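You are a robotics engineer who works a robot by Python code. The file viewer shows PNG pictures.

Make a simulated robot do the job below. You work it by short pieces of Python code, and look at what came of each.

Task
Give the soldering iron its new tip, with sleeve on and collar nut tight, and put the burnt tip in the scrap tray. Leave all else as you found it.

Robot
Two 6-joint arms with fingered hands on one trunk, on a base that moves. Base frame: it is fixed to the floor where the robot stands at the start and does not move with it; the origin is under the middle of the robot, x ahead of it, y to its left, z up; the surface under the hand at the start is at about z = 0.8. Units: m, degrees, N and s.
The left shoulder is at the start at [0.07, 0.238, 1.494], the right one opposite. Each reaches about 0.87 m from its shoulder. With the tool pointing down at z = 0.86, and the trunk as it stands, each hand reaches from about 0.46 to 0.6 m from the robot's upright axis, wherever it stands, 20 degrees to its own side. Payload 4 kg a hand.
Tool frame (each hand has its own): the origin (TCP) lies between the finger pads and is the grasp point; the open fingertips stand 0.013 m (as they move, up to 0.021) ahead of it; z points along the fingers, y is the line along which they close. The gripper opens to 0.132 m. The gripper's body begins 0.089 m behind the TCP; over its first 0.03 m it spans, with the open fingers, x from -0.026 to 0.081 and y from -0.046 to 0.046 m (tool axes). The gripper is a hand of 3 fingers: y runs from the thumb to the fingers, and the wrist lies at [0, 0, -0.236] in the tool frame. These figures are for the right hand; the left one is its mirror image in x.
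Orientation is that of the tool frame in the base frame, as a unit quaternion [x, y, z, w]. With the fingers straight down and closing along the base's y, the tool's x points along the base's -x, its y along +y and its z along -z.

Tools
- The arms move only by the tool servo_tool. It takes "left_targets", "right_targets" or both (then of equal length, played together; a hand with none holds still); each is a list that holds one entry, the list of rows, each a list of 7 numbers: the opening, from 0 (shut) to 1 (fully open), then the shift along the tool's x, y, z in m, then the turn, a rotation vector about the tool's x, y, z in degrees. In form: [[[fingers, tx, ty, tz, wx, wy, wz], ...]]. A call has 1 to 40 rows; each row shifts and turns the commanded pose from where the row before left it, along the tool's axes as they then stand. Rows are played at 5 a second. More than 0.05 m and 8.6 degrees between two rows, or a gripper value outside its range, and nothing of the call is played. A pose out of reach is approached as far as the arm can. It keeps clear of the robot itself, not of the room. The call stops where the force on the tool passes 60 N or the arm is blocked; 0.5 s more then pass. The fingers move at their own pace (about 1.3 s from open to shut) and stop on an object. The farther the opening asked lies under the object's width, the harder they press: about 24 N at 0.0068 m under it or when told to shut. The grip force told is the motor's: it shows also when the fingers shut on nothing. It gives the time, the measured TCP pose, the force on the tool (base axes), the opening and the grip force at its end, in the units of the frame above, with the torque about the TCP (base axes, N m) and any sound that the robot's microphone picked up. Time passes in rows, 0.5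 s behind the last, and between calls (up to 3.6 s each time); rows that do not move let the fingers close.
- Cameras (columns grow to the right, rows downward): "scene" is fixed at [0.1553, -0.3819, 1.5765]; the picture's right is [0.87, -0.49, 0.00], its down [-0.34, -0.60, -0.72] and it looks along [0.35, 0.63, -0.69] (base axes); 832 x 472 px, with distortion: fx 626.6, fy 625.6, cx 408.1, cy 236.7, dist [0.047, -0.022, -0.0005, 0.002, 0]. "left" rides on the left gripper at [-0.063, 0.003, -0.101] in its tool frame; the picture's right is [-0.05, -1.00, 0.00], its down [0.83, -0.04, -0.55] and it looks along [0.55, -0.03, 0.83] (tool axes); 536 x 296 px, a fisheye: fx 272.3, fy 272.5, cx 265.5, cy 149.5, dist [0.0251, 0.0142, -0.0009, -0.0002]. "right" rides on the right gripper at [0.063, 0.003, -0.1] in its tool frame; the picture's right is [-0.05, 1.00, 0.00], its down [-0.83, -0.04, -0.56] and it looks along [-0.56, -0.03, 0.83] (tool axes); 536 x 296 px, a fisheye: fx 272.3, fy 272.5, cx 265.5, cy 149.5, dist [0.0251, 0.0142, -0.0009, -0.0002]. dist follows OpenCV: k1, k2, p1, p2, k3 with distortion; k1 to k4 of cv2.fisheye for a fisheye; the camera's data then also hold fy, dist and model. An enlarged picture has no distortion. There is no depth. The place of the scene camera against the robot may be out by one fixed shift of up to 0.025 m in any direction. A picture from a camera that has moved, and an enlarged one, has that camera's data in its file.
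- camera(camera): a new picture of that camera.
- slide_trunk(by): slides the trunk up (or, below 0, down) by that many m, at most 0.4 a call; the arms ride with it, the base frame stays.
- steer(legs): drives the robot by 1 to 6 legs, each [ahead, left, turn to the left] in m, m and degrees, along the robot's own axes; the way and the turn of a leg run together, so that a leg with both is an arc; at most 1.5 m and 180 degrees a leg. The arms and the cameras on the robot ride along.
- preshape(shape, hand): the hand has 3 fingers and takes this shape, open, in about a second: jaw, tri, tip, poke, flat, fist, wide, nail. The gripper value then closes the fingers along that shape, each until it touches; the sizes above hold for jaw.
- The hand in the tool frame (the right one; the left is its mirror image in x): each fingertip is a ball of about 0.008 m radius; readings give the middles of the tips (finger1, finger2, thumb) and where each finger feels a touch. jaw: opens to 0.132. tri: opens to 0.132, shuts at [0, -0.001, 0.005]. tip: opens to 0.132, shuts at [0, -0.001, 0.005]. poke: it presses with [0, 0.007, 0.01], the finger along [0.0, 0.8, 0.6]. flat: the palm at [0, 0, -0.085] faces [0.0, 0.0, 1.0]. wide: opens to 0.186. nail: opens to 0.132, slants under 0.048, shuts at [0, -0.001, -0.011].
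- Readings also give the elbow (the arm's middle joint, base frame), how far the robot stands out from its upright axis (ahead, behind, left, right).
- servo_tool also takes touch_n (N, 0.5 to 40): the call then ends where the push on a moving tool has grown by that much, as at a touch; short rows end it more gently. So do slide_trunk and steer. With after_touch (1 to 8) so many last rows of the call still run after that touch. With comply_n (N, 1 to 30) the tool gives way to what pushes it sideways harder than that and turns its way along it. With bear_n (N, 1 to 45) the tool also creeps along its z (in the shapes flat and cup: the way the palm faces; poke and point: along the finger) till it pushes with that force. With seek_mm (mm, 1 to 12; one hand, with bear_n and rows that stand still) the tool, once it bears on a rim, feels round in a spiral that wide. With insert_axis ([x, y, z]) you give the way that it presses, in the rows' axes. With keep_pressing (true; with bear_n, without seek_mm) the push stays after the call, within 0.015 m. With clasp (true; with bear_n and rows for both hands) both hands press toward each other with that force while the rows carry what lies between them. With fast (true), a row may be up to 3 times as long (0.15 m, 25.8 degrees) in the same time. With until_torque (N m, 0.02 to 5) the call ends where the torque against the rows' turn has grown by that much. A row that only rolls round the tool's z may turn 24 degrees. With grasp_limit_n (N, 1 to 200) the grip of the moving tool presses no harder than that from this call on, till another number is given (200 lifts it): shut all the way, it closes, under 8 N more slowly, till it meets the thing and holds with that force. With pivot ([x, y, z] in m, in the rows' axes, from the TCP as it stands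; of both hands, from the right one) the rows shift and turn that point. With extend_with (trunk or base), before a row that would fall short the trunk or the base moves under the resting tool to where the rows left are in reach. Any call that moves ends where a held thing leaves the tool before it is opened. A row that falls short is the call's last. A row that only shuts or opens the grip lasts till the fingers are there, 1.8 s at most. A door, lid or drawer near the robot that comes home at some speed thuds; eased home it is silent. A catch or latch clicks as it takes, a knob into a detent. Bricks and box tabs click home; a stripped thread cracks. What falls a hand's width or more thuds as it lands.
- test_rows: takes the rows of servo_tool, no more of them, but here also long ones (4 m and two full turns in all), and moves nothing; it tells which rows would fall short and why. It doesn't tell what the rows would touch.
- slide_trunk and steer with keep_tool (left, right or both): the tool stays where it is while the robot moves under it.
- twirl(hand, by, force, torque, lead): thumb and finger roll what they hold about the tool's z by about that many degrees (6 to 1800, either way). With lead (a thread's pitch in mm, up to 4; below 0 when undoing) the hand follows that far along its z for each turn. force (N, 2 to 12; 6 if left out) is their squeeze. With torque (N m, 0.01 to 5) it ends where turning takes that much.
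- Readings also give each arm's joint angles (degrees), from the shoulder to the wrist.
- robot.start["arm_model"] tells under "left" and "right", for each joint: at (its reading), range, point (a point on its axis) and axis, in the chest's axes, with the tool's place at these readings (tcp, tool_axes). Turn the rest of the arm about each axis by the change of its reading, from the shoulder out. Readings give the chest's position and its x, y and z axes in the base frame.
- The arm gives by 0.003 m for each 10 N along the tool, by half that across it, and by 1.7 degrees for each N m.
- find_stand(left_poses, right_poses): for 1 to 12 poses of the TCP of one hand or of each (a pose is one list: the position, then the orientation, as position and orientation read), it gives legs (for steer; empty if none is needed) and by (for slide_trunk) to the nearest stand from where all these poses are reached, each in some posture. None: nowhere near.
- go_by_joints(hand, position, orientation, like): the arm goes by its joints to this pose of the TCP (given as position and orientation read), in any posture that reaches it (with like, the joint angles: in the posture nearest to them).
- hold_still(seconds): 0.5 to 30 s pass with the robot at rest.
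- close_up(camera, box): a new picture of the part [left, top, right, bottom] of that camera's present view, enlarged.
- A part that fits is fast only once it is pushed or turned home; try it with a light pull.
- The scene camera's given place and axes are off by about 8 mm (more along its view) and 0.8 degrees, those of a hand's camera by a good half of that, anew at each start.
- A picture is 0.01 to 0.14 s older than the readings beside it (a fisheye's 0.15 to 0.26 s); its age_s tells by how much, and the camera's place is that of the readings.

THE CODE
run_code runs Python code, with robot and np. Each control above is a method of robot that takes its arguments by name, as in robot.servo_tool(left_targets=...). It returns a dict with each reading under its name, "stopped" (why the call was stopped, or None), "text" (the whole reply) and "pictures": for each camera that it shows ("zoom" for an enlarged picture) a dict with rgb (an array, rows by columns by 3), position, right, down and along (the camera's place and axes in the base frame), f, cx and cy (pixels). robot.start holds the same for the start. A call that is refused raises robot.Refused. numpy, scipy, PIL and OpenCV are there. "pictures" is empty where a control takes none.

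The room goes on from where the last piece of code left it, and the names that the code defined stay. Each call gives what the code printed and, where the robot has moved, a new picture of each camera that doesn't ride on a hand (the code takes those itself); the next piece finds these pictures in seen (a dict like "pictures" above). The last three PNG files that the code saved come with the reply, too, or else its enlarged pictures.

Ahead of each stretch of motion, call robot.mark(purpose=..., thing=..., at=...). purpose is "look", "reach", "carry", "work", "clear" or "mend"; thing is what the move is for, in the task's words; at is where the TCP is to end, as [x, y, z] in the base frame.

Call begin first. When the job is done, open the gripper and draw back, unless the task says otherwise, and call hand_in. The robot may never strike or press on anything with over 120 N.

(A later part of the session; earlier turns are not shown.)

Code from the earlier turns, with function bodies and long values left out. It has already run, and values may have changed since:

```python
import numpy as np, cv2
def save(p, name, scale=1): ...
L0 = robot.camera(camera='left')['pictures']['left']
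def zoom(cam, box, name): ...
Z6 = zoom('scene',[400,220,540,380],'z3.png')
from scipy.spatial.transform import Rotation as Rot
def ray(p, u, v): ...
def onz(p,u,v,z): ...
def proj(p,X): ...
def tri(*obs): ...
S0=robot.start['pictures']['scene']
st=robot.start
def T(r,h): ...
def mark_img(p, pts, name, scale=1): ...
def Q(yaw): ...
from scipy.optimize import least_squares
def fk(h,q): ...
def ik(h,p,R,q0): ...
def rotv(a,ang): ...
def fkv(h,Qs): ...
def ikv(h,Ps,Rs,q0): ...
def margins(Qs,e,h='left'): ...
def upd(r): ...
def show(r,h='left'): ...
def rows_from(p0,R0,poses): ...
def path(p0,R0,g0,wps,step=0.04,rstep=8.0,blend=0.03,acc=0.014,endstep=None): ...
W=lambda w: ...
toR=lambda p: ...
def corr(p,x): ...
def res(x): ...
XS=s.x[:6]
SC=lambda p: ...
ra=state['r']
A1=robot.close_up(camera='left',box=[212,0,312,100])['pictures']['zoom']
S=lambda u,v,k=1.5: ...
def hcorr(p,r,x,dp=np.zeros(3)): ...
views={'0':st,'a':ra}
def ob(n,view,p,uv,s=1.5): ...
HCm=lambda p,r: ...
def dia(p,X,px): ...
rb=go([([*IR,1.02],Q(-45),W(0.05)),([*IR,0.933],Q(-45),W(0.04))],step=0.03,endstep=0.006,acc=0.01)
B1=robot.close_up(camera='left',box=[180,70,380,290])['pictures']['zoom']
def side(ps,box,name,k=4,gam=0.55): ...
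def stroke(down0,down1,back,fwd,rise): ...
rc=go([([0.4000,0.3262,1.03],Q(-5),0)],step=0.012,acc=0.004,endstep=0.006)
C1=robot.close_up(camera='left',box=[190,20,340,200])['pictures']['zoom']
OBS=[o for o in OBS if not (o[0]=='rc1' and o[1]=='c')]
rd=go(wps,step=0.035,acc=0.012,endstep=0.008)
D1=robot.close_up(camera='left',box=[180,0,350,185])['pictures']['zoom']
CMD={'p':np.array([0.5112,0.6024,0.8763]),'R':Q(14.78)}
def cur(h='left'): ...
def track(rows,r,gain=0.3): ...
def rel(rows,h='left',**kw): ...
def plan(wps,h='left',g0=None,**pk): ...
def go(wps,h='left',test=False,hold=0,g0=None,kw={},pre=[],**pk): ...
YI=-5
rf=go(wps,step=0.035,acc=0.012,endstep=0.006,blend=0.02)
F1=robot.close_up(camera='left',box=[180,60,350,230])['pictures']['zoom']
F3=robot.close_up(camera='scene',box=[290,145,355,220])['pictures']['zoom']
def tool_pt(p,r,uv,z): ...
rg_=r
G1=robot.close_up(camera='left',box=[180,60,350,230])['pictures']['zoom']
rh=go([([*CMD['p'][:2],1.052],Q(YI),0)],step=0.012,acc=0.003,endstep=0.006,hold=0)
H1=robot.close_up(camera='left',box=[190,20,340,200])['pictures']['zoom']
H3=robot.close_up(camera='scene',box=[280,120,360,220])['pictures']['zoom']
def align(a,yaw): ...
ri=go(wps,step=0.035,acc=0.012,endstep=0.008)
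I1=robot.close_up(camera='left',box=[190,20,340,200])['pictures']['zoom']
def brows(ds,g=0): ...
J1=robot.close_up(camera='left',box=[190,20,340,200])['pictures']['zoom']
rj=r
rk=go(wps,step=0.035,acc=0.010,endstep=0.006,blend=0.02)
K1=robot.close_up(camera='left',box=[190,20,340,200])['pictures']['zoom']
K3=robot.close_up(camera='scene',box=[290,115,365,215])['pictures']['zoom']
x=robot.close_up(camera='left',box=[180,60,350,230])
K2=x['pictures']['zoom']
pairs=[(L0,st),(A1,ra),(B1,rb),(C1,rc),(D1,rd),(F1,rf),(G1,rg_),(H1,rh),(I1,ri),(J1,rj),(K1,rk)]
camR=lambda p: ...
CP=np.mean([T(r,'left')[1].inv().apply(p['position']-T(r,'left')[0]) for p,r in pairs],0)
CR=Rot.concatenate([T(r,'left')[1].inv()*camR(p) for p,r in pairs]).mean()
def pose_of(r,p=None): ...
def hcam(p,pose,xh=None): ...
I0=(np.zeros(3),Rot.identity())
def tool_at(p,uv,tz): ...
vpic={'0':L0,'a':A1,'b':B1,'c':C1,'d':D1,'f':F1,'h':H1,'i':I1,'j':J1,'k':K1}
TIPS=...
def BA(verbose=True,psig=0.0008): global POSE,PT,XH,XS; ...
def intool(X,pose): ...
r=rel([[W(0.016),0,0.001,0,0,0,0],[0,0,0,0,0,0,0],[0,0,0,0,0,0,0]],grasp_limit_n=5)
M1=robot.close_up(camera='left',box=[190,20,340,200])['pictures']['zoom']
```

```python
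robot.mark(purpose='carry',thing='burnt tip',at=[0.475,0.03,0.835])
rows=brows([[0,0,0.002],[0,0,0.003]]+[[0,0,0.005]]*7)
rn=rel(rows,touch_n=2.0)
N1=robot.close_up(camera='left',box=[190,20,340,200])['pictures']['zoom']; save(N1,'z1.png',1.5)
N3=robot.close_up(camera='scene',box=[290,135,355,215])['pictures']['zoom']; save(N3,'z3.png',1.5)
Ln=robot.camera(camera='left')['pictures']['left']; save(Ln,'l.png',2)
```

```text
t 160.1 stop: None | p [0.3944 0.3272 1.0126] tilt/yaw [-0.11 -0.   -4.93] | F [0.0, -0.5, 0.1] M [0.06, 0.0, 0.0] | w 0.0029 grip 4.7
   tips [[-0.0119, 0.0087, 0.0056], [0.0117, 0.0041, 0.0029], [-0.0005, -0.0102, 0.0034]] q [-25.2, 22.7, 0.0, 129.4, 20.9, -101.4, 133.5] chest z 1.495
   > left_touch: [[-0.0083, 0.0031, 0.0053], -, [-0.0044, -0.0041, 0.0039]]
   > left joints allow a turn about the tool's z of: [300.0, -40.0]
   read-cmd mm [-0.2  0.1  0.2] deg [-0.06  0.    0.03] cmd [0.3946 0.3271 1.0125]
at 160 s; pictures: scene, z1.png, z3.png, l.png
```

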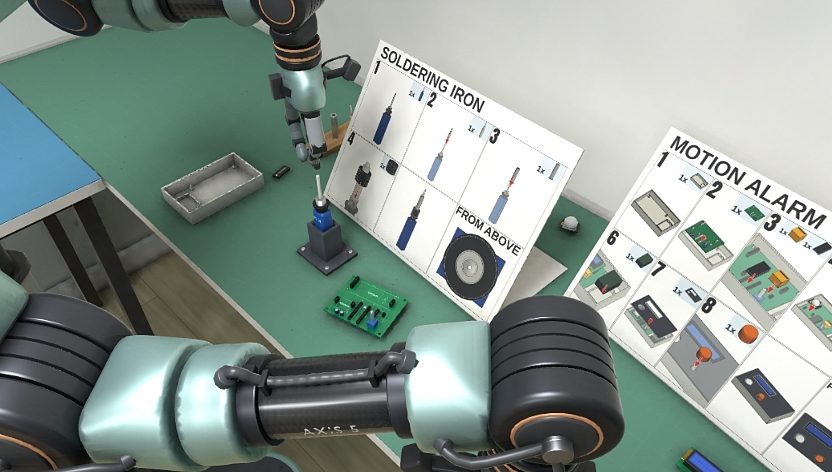

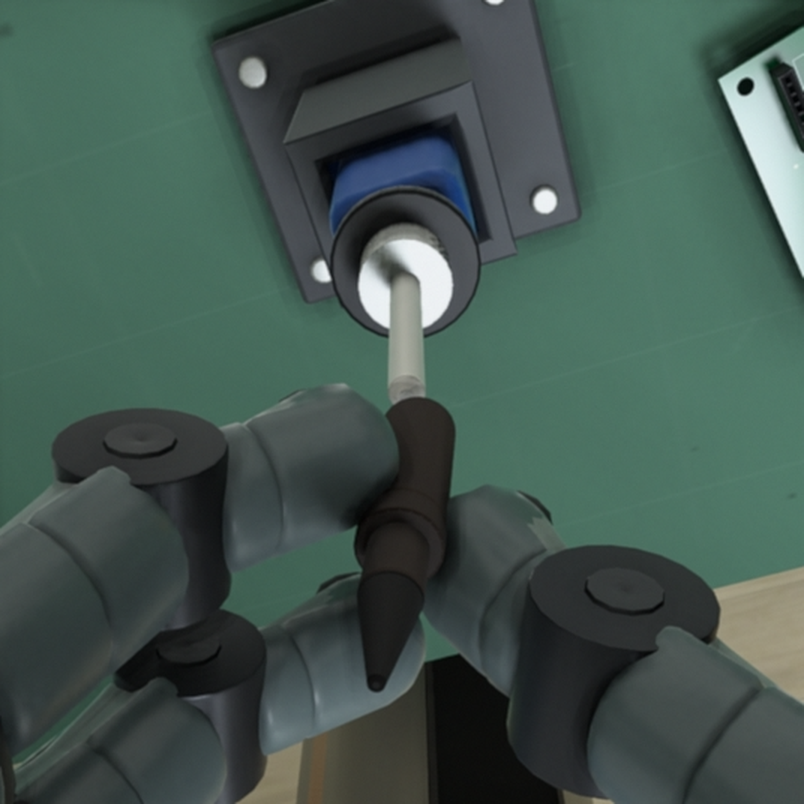

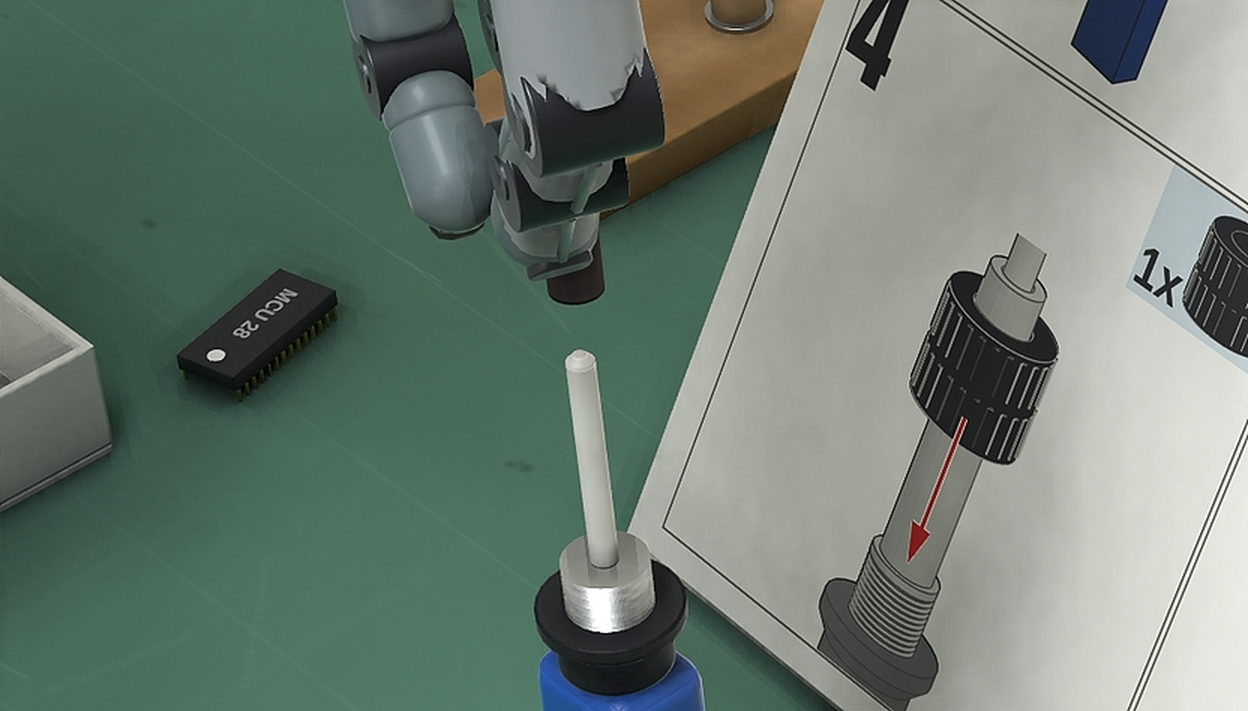

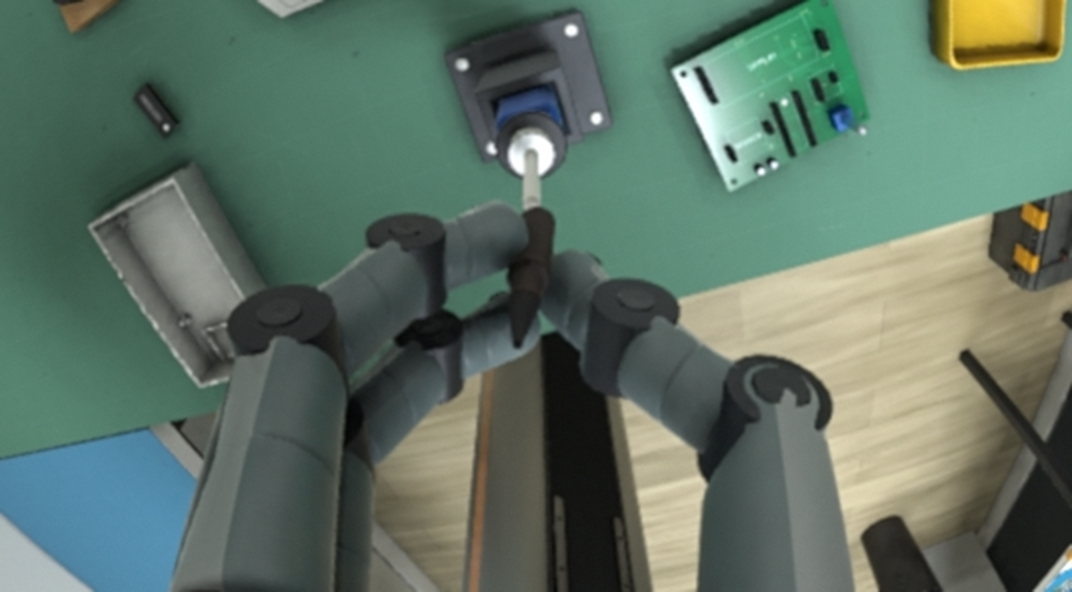

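```python
Rn=robot.camera(camera='right')['pictures']['right']; save(Rn,'r.png',2)
print(proj(Rn,[0.47,0.02,0.81]))
u,v=proj(Rn,[0.47,0.02,0.81])
try:
    Rz_=robot.close_up(camera='right',box=[int(max(0,u-50)),int(max(0,v-50)),int(min(536,u+50)),int(min(296,v+50))])['pictures']['zoom']; save(Rz_,'z1.png',1.5)
except Exception as e: print(e)
cn=hcam(Ln,pose_of(rn,Ln))
print([onz(cn,*S(u,v,2),0.82) for u,v in [(952,68),(1064,60)]])
views['n']=rn; vpic['n']=N1
ob('sb','n',N1,S(253,72));ob('sf','n',N1,S(544,200));ob('rod','n',N1,S(407,393),2);ob('rod',None,N3,S(581,358))
print(tri((hcam(N1,pose_of(rn,N1)),*S(407,393)),(SC(N3),*S(581,358))))
for z in np.arange(0.965,0.99,0.002): print(round(z,3),(proj(SC(N3),[0.4002,0.3257,z])*1.5).round(0),end='; ')
```

```text
[491.3662  31.4265]
[array([0.4323, 0.0599, 0.82  ]), array([ 0.456 , -0.0495,  0.82  ])]
(array([0.3993, 0.3253, 0.9729]), [np.float64(0.0007995063552904718), np.float64(0.0007995063552904053)])
0.965 [585. 389.]; 0.967 [583. 380.]; 0.969 [582. 371.]; 0.971 [581. 362.]; 0.973 [580. 352.]; 0.975 [579. 343.]; 0.977 [578. 334.]; 0.979 [577. 324.]; 0.981 [575. 315.]; 0.983 [574. 306.]; 0.985 [573. 296.]; 0.987 [572. 287.]; 0.989 [571. 277.];
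at 160 s; pictures: r.png, z1.png
```

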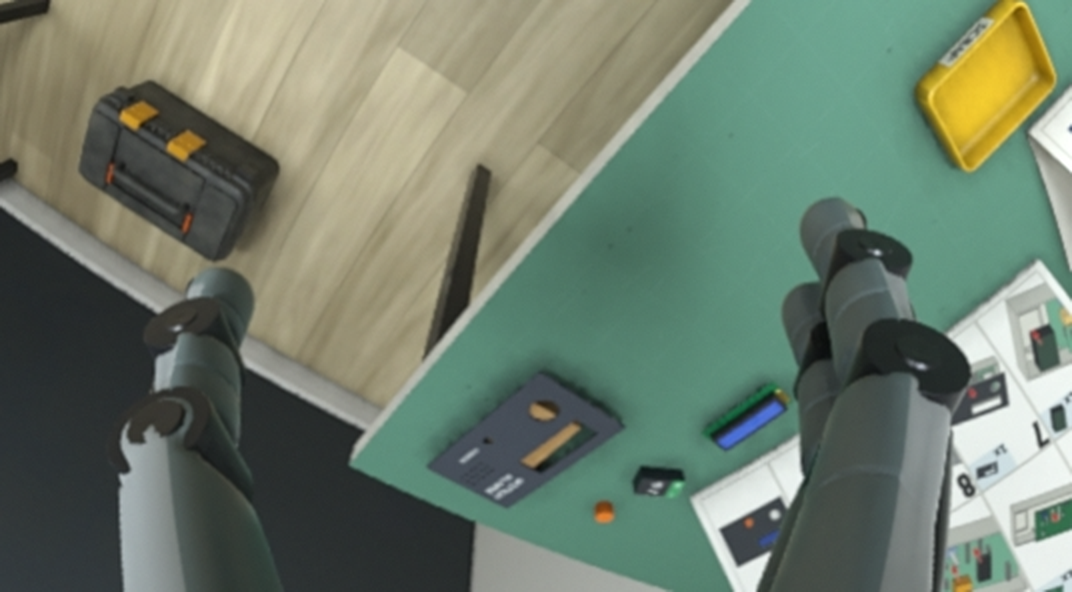

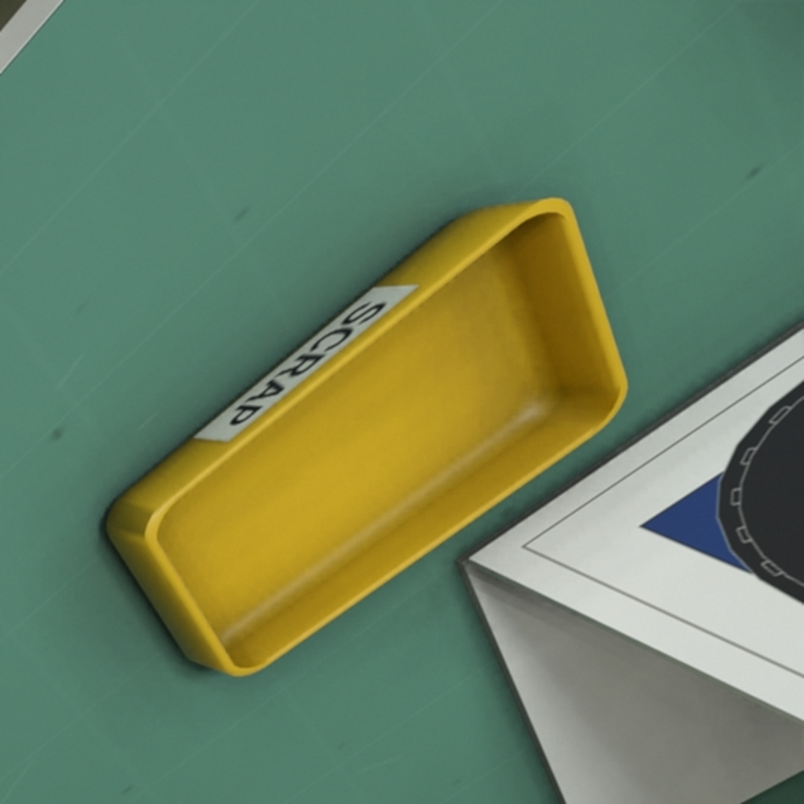

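```python
print(tri((Rz_,*S(562,198)),(SC(Z6),280,380),(cn,*S(952,68,2))),tri((Rz_,*S(628,390)),(SC(Z6),385,303)),tri((Rz_,*S(146,530)),(cn,*S(1064,60,2))))
for z in (0.82,0.825): print([onz(Rz_,*S(u,v),z) for u,v in [(562,198),(628,390),(146,530),(240,675)]])
def lean(l,az,yaw):
    """tool points toward azimuth az, leaning by l degrees"""
    a=np.radians(az); return Rot.from_rotvec(np.radians(l)*np.array([np.sin(a),-np.cos(a),0]))*Q(yaw)
print(lean(30,-78,-78).apply([0,0,1]))
for l in (25,30,35,40):
    Rt=lean(l,-78,-78); end=np.array([0.4825,0.003,0.809])-Rt.apply([-0.006,0,0.026])
    wps=[([0.40,0.28,1.012],lean(l*0.2,-78,-15),0),([0.44,0.14,0.94],lean(l*0.8,-78,-60),0),(end+[-0.004,0.015,0.04],Rt,0),(end,Rt,0)]
    print(l,end); go(wps,test=True,step=0.035,acc=0.012,endstep=0.006)
```

```text
(array([0.4357, 0.0624, 0.8244]), [np.float64(0.0035735810151192827), np.float64(0.0009980978749510973), np.float64(0.003195069647687491)]) (array([0.508 , 0.0808, 0.8201]), [np.float64(0.0002748337287871997), np.float64(0.00027483372878725406)]) (array([ 0.4583, -0.0439,  0.8261]), [np.float64(0.0025328910264999257), np.float64(0.0025328910264998225)])
[array([0.4412, 0.0646, 0.82  ]), array([0.5082, 0.0807, 0.82  ]), array([ 0.4649, -0.0406,  0.82  ]), array([ 0.5358, -0.0235,  0.82  ])]
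[array([0.4385, 0.0601, 0.825 ]), array([0.5044, 0.0759, 0.825 ]), array([ 0.4618, -0.0435,  0.825 ]), array([ 0.5315, -0.0266,  0.825 ])]
[ 0.104  -0.4891 -0.866 ]
25 [0.4791 0.0191 0.83  ]
16 every row is in reach
left fingertips at the last pose, as now bent (base frame): [[0.491, 0.008, 0.832], [0.481, 0.029, 0.823], [0.47, 0.016, 0.828]]
30 [0.4787 0.0208 0.8285]
16 every row is in reach
left fingertips at the last pose, as now bent (base frame): [[0.49, 0.01, 0.831], [0.481, 0.03, 0.821], [0.469, 0.017, 0.827]]
35 [0.4784 0.0224 0.8269]
17 every row is in reach
left fingertips at the last pose, as now bent (base frame): [[0.49, 0.012, 0.831], [0.48, 0.031, 0.819], [0.469, 0.019, 0.825]]
40 [0.4781 0.0238 0.8251]
17 every row is in reach
left fingertips at the last pose, as now bent (base frame): [[0.489, 0.014, 0.83], [0.48, 0.032, 0.816], [0.469, 0.02, 0.824]]
at 160 s; pictures: scene
```

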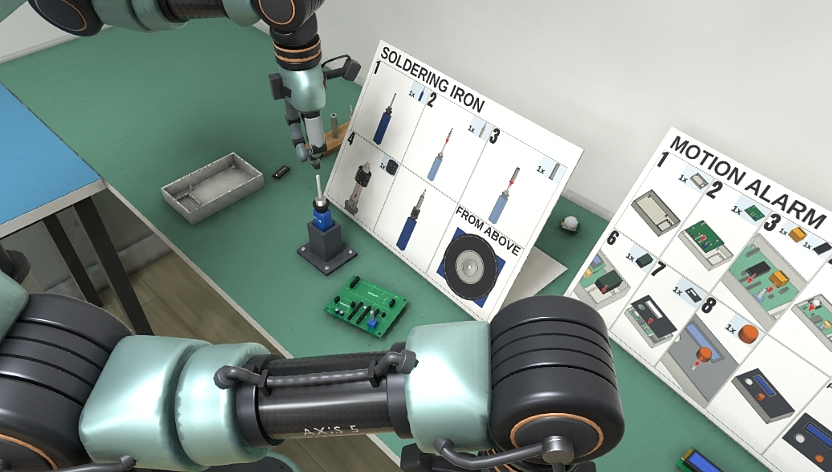

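```python
l=30; Rt=lean(l,-78,-78); end=np.array([0.488,-0.001,0.810])-Rt.apply([-0.006,0,0.026])
robot.mark(purpose='carry',thing='burnt tip',at=[float(x) for x in end])
wps=[([0.40,0.28,1.012],lean(l*0.2,-78,-15),0),([0.44,0.14,0.94],lean(l*0.8,-78,-60),0),(end+[-0.004,0.015,0.04],Rt,0),(end,Rt,0)]
ro=go(wps,step=0.035,acc=0.012,endstep=0.005)
Lo=robot.camera(camera='left')['pictures']['left']; save(Lo,'l.png',2)
Ro=robot.close_up(camera='right',box=[440,0,536,90])['pictures']['zoom']; save(Ro,'z1.png',1.5)
```

```text
t 163.9 stop: None | p [0.4841 0.0175 0.8321] tilt/yaw [ -0.01 -30.01 -78.06] | F [-0.1, -0.4, -0.2] M [-0.06, -0.02, 0.02] | w 0.0028 grip 4.9
   tips [[-0.0119, 0.0087, 0.0056], [0.0117, 0.0041, 0.0029], [-0.0005, -0.0102, 0.0034]] q [11.8, -7.7, 0.0, 54.4, 18.0, -45.4, 35.6] chest z 1.4941
   > left_touch: [[-0.0078, 0.0035, 0.0062], -, [-0.0042, -0.0047, 0.0033]]
   > left joints allow a turn about the tool's z of: [200.0, -130.0]
   read-cmd mm [-0.1  0.7  2.6] deg [-0.01  0.   -0.06] cmd [0.4842 0.017  0.8303]
at 164 s; pictures: scene, l.png, z1.png
```

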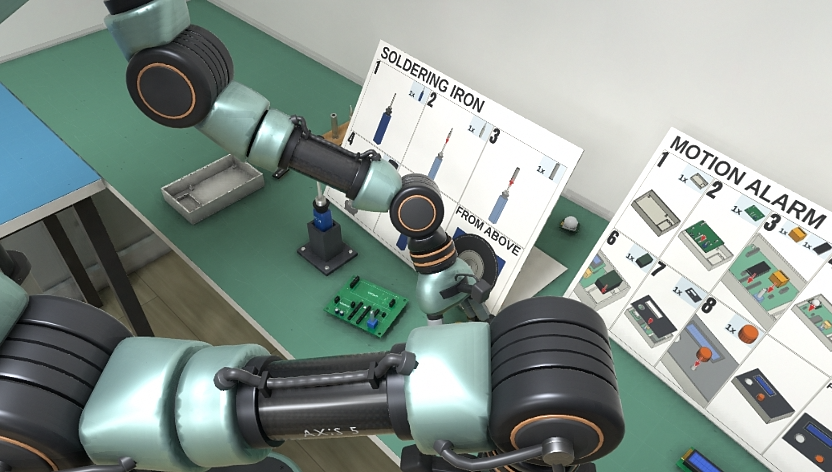

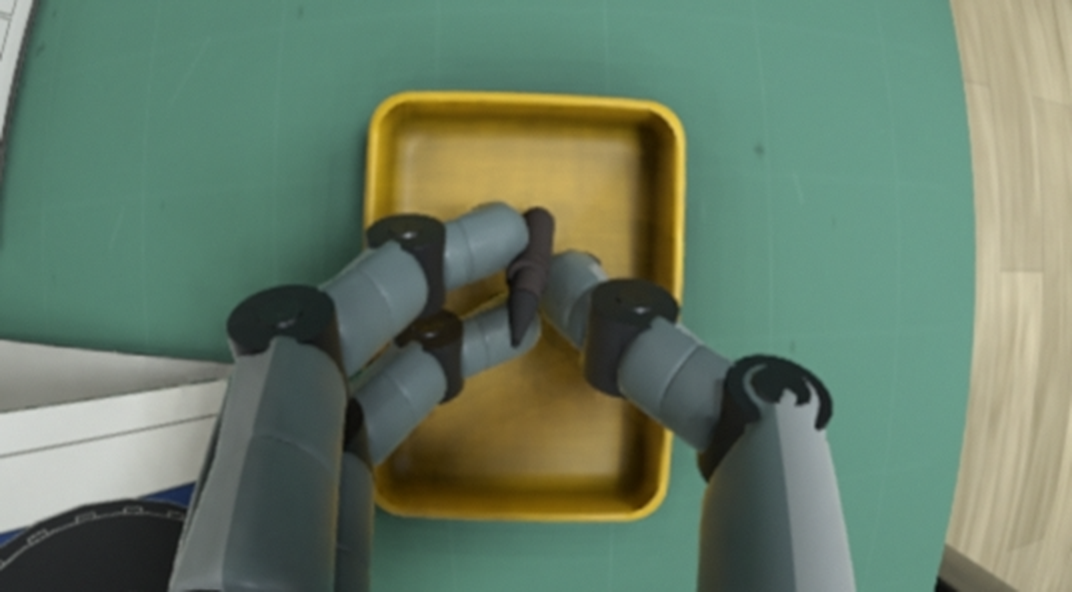

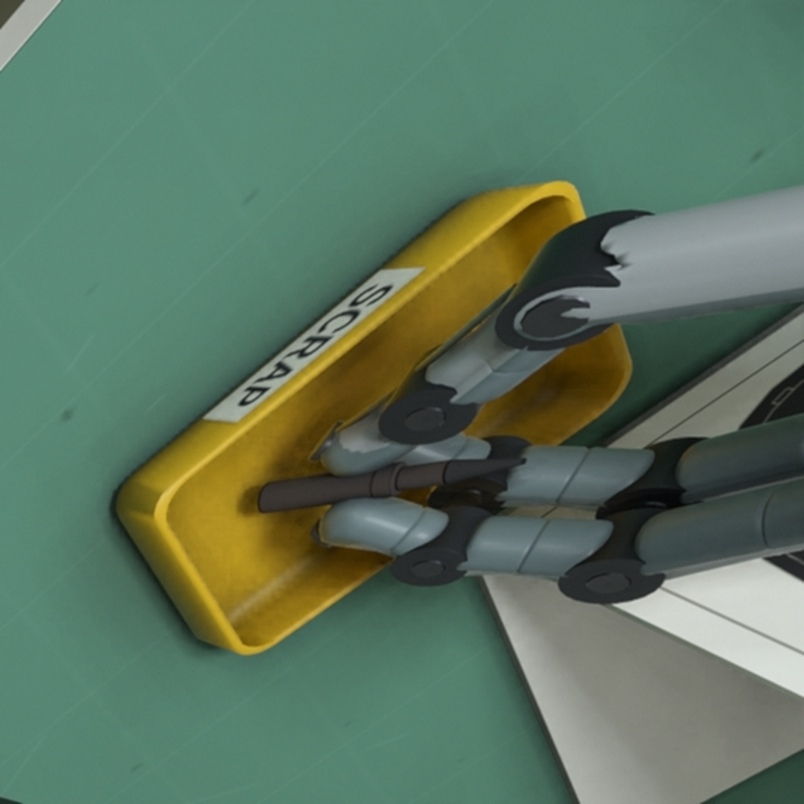

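```python
robot.mark(purpose='clear',thing='burnt tip',at=[float(x) for x in CMD['p']])
r=rel([[W(0.019),0,0,0,0,0,0],[W(0.019),0,0,0,0,0,0]])
Lo=robot.camera(camera='left')['pictures']['left']; save(Lo,'l.png',2)
Ro=robot.close_up(camera='right',box=[440,0,536,90])['pictures']['zoom']; save(Ro,'z1.png',1.5)
```

```text
t 165.2 stop: None | p [0.484  0.0175 0.8322] tilt/yaw [ -0.01 -30.01 -78.06] | F [-0.7, -0.3, 0.2] M [-0.03, 0.02, 0.03] | w 0.0189 grip 0.0
   tips [[-0.0127, 0.0172, 0.0061], [0.0122, 0.0176, 0.0051], [-0.0002, -0.0182, 0.0043]] q [11.8, -7.7, 0.0, 54.4, 18.0, -45.5, 35.6] chest z 1.4941
   > left joints allow a turn about the tool's z of: [200.0, -130.0]
   read-cmd mm [-0.2  0.5  1.9] deg [-0.01  0.   -0.04] cmd [0.4841 0.0172 0.8309]
at 165 s; pictures: scene, l.png, z1.png
```

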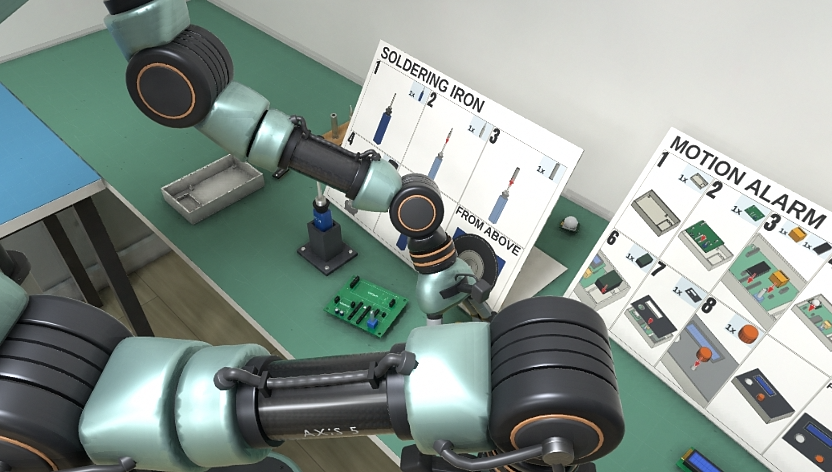

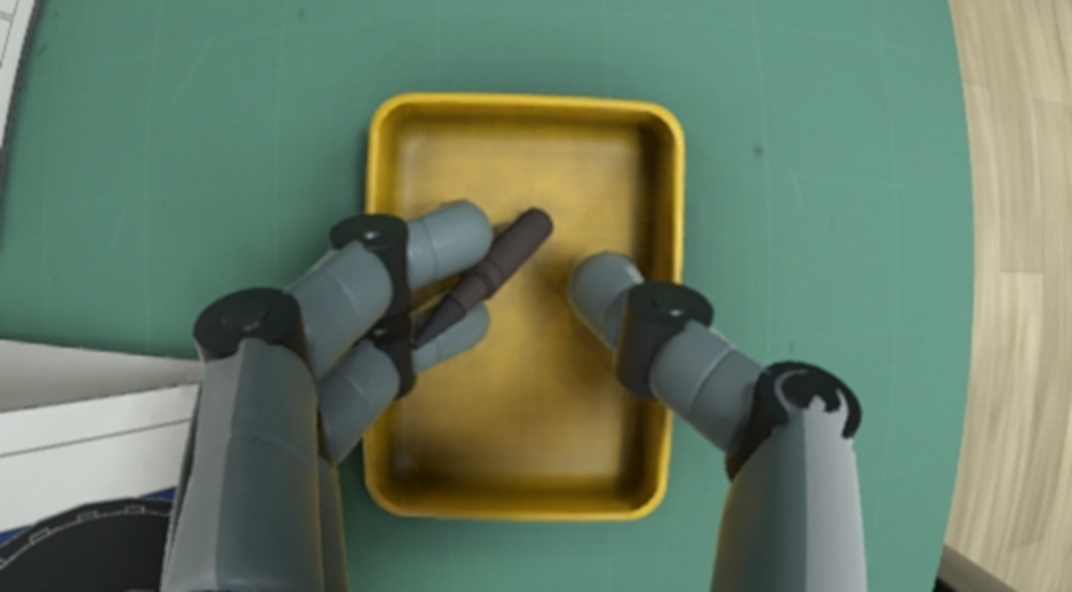

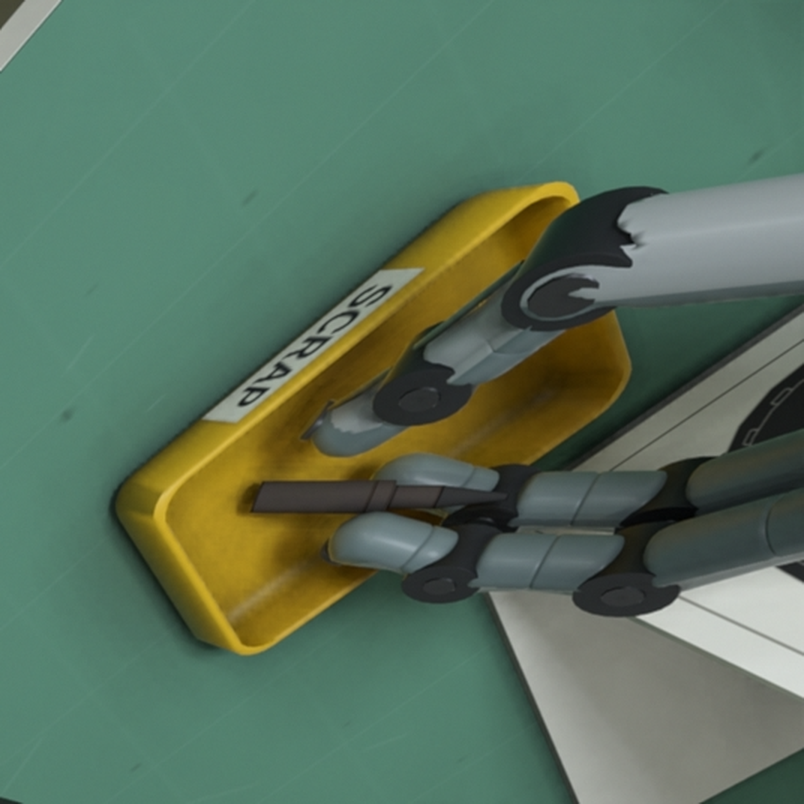

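```python
g=W(0.019)
p,R=cur(); p1_=p+R.apply([0.006,-0.007,-0.018]); p2_=p1_+R.apply([0.008,-0.003,-0.045])
robot.mark(purpose='clear',thing='burnt tip',at=[float(x) for x in p2_])
r=go([(p1_,R,g),(p2_,R,W(0.026))],step=0.012,acc=0.003,endstep=0.012)
Lo=robot.camera(camera='left')['pictures']['left']; save(Lo,'l.png',2)
Ro=robot.close_up(camera='right',box=[440,0,536,90])['pictures']['zoom']; save(Ro,'z1.png',1.5)
```

```text
t 167.3 stop: None | p [0.464  0.0579 0.8779] tilt/yaw [ -0.01 -30.01 -78.06] | F [0.0, 0.3, 0.6] M [0.02, 0.0, -0.02] | w 0.0272 grip 0.1
   tips [[-0.0121, 0.0212, 0.0051], [0.0119, 0.0216, 0.005], [-0.0004, -0.0222, 0.0035]] q [-0.2, -6.6, 0.0, 78.7, 16.8, -57.8, 38.2] chest z 1.4938
   > left joints allow a turn about the tool's z of: [210.0, -130.0]
   read-cmd mm [-1.3  0.1 -0.5] deg [-0.    0.   -0.03] cmd [0.4649 0.0578 0.8783]
at 167 s; pictures: scene, l.png, z1.png
```

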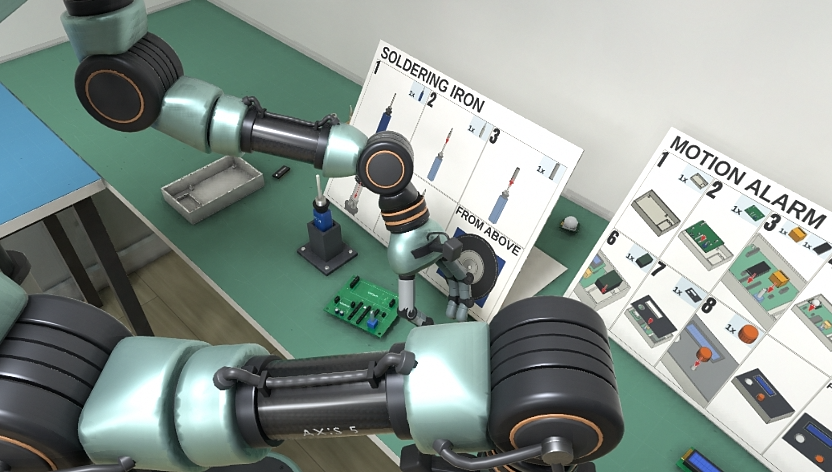

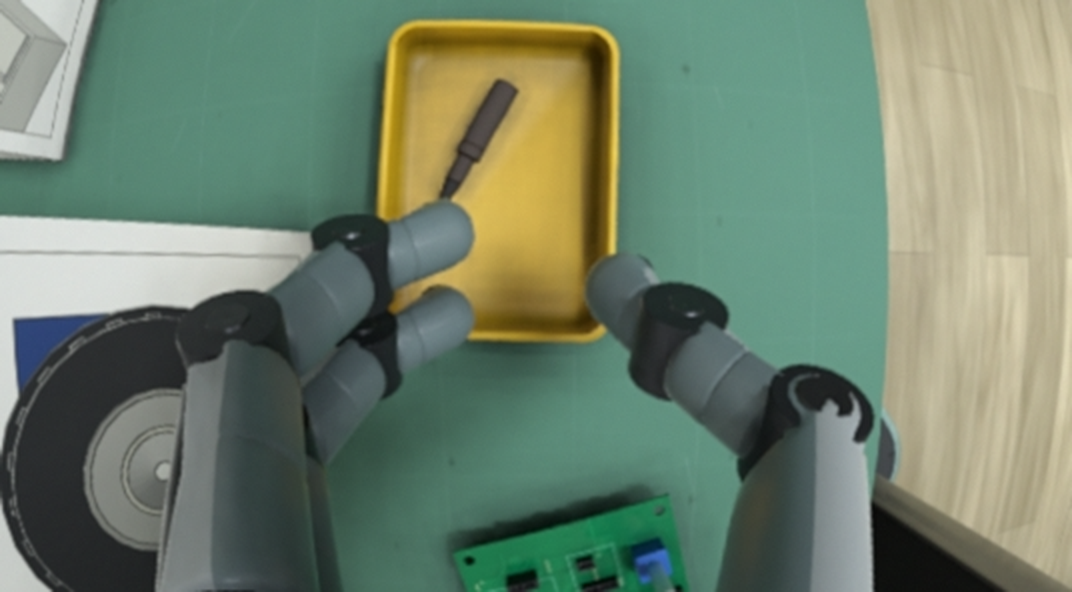

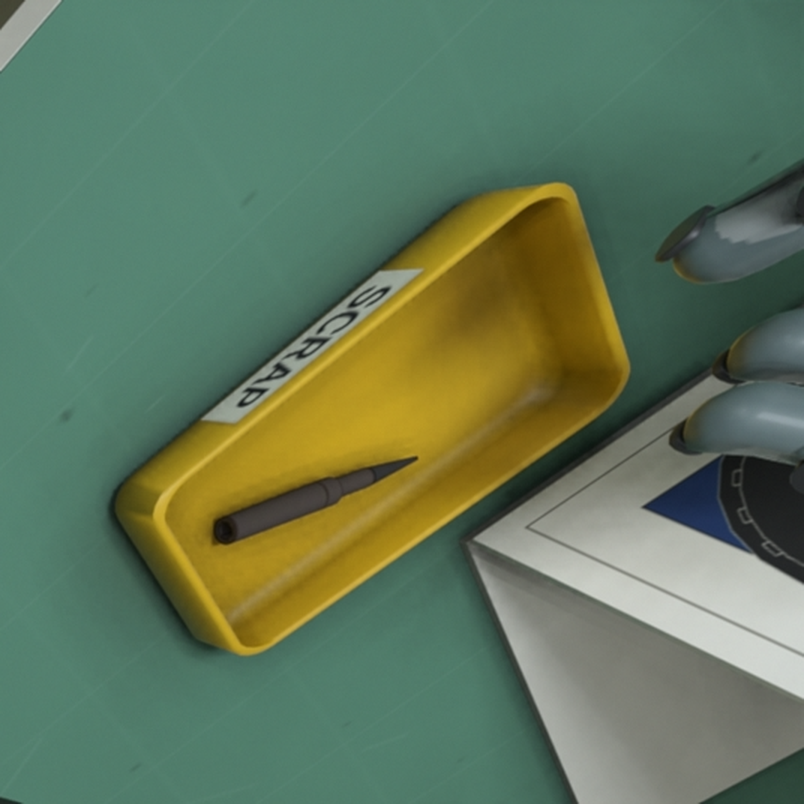

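```python
tgt=np.array([0.5932,0.6283,0])-Q(15).apply([-0.0058,-0.0003,0]); g=W(0.026)
robot.mark(purpose='reach',thing='new tip',at=[tgt[0],tgt[1],0.841])
wps=[([0.435,0.16,0.95],lean(22,-78,-56),g),([0.405,0.28,1.012],lean(6,-78,-26),g),([0.406,0.36,1.012],Q(-10),g),([0.428,0.45,0.96],Q(3),g),([0.47,0.545,0.92],Q(10),g),([0.54,0.605,0.905],Q(15),g),([*tgt[:2],0.90],Q(15),g),([*tgt[:2],0.841],Q(15),g)]
t=go(wps,test=True,step=0.04,acc=0.014,endstep=0.006,blend=0.02)
if 'every row is in reach' in t['text']:
    rp=go(wps,step=0.04,acc=0.014,endstep=0.006,blend=0.02)
    Pp1=robot.close_up(camera='left',box=[190,20,340,200])['pictures']['zoom']; save(Pp1,'z1.png',1.5)
    Pp3=robot.close_up(camera='scene',box=[305,90,375,160])['pictures']['zoom']; save(Pp3,'z3.png',1.5)
```

```text
24 every row is in reach
left fingertips at the last pose, as now bent (base frame): [[0.594, 0.65, 0.836], [0.571, 0.644, 0.836], [0.594, 0.605, 0.837]]
t 173.0 stop: None | p [0.5885 0.6264 0.8416] tilt/yaw [-0.11  0.01 14.93] | F [0.4, 0.3, 0.2] M [0.02, -0.02, 0.0] | w 0.0272 grip 0.0
   tips [[-0.0121, 0.0212, 0.0051], [0.0119, 0.0216, 0.005], [-0.0004, -0.0222, 0.0035]] q [-1.6, 45.1, 0.0, 40.5, 58.5, -56.1, 98.4] chest z 1.4938
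   > left joints allow a turn about the tool's z of: [270.0, -70.0]
   read-cmd mm [ 1.  -0.7  0.6] deg [-0.11 -0.01 -0.07] cmd [0.5878 0.6269 0.8412]
at 173 s; pictures: scene, z1.png, z3.png
```

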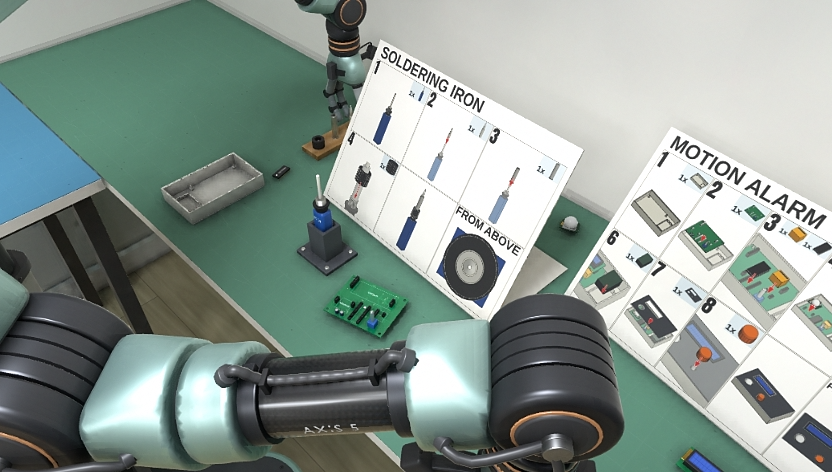

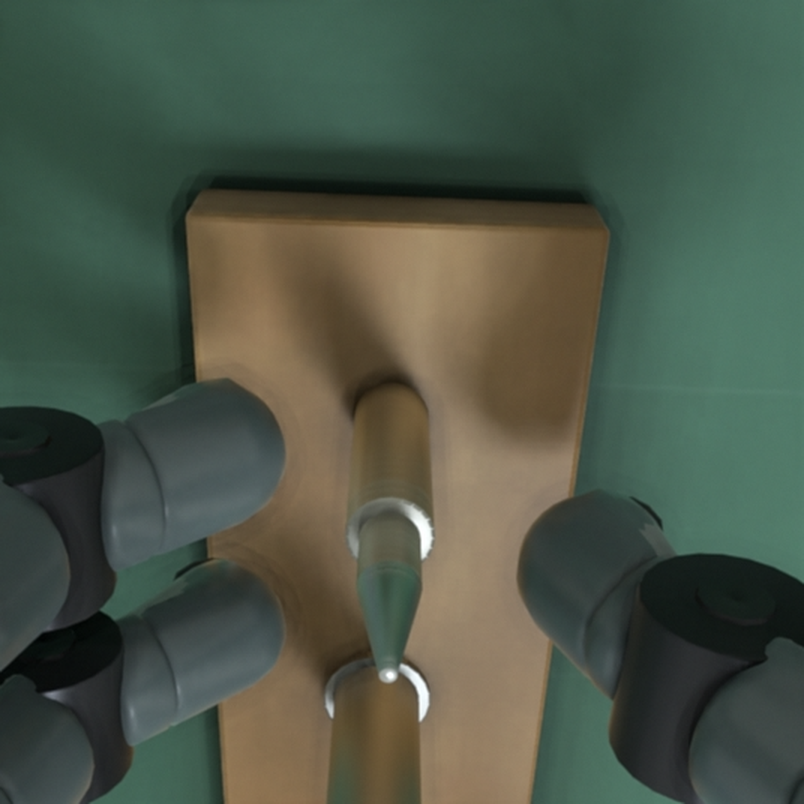

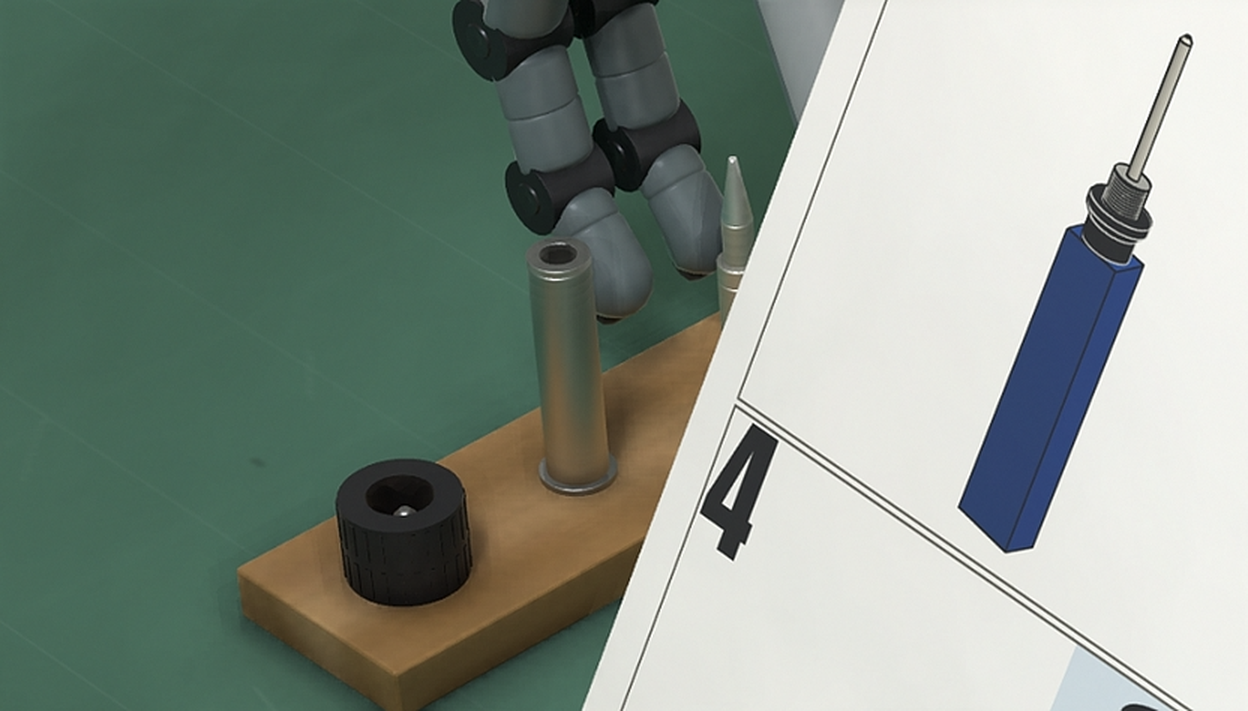

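```python
print(tool_at(Pp1,S(390,535),-0.001),tool_at(Pp1,S(388,675),-0.0255),tool_at(Pp1,S(390,415),0.029))
r=rel([[W(0.016),0,0.0014,0,0,0,0],[0,0,0,0,0,0,0],[0,0,0,0,0,0,0]],grasp_limit_n=5)
Pq1=robot.close_up(camera='left',box=[190,20,340,200])['pictures']['zoom']; save(Pq1,'z1.png',1.5)
```

```text
[-0.0055  0.0011 -0.001 ] [-0.0056  0.001  -0.0255] [-0.0058  0.0015  0.029 ]
t 175.0 stop: None | p [0.5871 0.6287 0.841 ] tilt/yaw [-0.11  0.01 14.93] | F [0.4, 1.8, -0.2] M [-0.02, 0.02, -0.03] | w 0.002 grip 5.0
   tips [[-0.0131, 0.0087, 0.0065], [0.0114, 0.0028, 0.0023], [-0.0004, -0.01, 0.0026]] q [-1.7, 45.1, 0.0, 40.4, 58.6, -56.0, 98.3] chest z 1.4938
   > left_touch: [[-0.0081, 0.0036, 0.0052], -, [-0.003, -0.0033, 0.002]]
   > left joints allow a turn about the tool's z of: [270.0, -70.0]
   read-cmd mm [-0.4  0.5 -0.2] deg [-0.08 -0.01 -0.05] cmd [0.5873 0.6284 0.8411]
at 175 s; pictures: scene, z1.png
```

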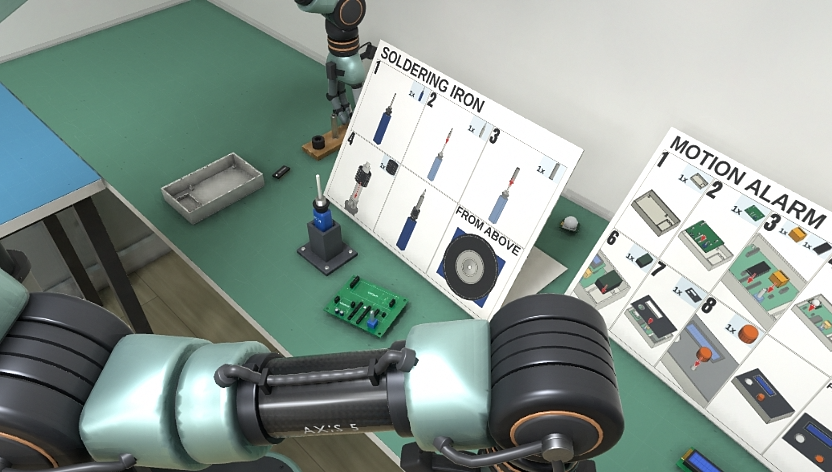

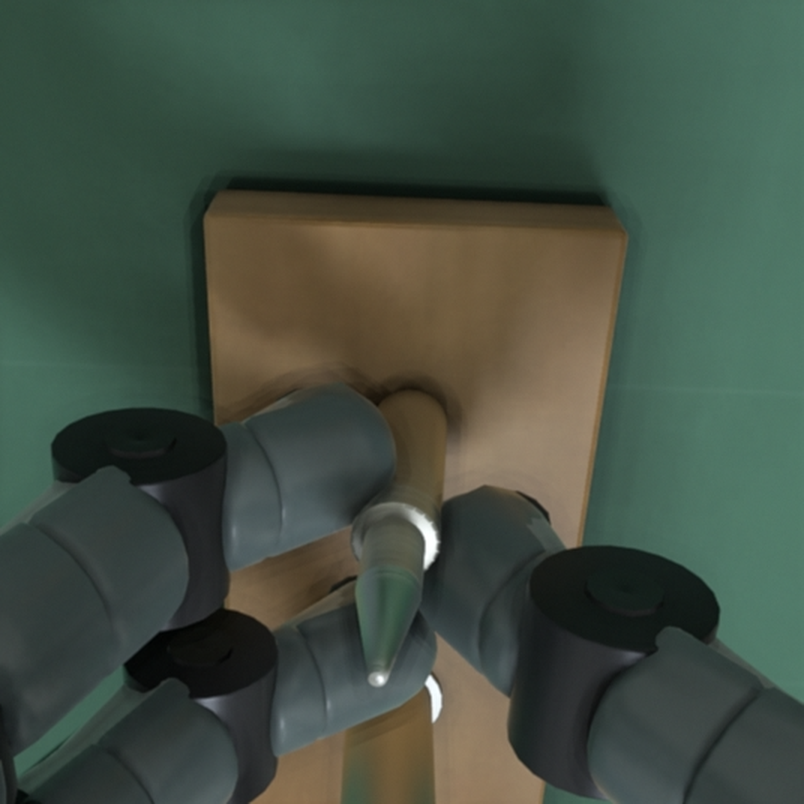

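```python
pt_=tool_at(Pq1,S(378,679),-0.0255); bt_=tool_at(Pq1,S(412,424),0.029); print(pt_,bt_)
print('burnt was',tool_at(N1,S(376,683),-0.028),tool_at(N1,S(420,431),0.0265))
ax=np.array([0.0,-0.0027,0.0545]); bot=np.array([-0.005,-0.001,0.029])
Rt=align(ax,YI); ROD=np.array([0.4003,0.3256,0.9725])
hov=ROD+[0,0,0.012]-Rt.apply(bot); print(hov)
robot.mark(purpose='carry',thing='new tip',at=[float(hov[0]),float(hov[1]),0.976])
p,R=cur()
wps=[([p[0],p[1],0.91],Q(15),0),([0.54,0.605,0.915],Q(15),0),([0.47,0.545,0.925],Q(10),0),([0.428,0.45,0.97],Q(3),0),([0.403,0.375,1.025],Rt,0),([hov[0],hov[1],1.028],Rt,0),(hov,Rt,0)]
pre=brows([[0,0,0.002],[0,0,0.005],[0,0,0.008]]); CMD['p']=p+[0,0,0.015]
rows=pre+plan(wps,step=0.035,acc=0.012,endstep=0.006,blend=0.02); CMD['p']=p
rq=rel(rows)
Q1=robot.close_up(camera='left',box=[215,50,315,180])['pictures']['zoom']; save(Q1,'z1.png',1.5)
Q3=robot.close_up(camera='scene',box=[295,145,345,205])['pictures']['zoom']; save(Q3,'z3.png',1.5)
```

```text
[-0.0051  0.0019 -0.0255] [-0.0047 -0.0014  0.029 ]
burnt was [-0.0066  0.0021 -0.028 ] [-0.0049 -0.0024  0.0265]
[0.3953 0.3256 1.0135]
t 179.9 stop: None | p [0.3936 0.3237 1.0132] tilt/yaw [ 2.98  0.02 -5.04] | F [-0.1, 0.2, 0.2] M [0.0, 0.01, 0.01] | w 0.0019 grip 4.2
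   tips [[-0.0119, 0.0084, 0.0053], [0.0114, 0.0028, 0.0023], [0.0007, -0.0096, 0.0033]] q [-23.1, 16.4, 0.0, 128.8, 13.1, -106.0, 128.9] chest z 1.4948
   > left_touch: [[-0.0074, 0.0044, 0.004], -, [-0.0041, -0.0025, 0.0035]]
   > left joints allow a turn about the tool's z of: [300.0, -40.0]
   read-cmd mm [-1.7 -1.9 -0.3] deg [ 0.15  0.   -0.04] cmd [0.3948 0.325  1.0134]
at 180 s; pictures: scene, z1.png, z3.png
```

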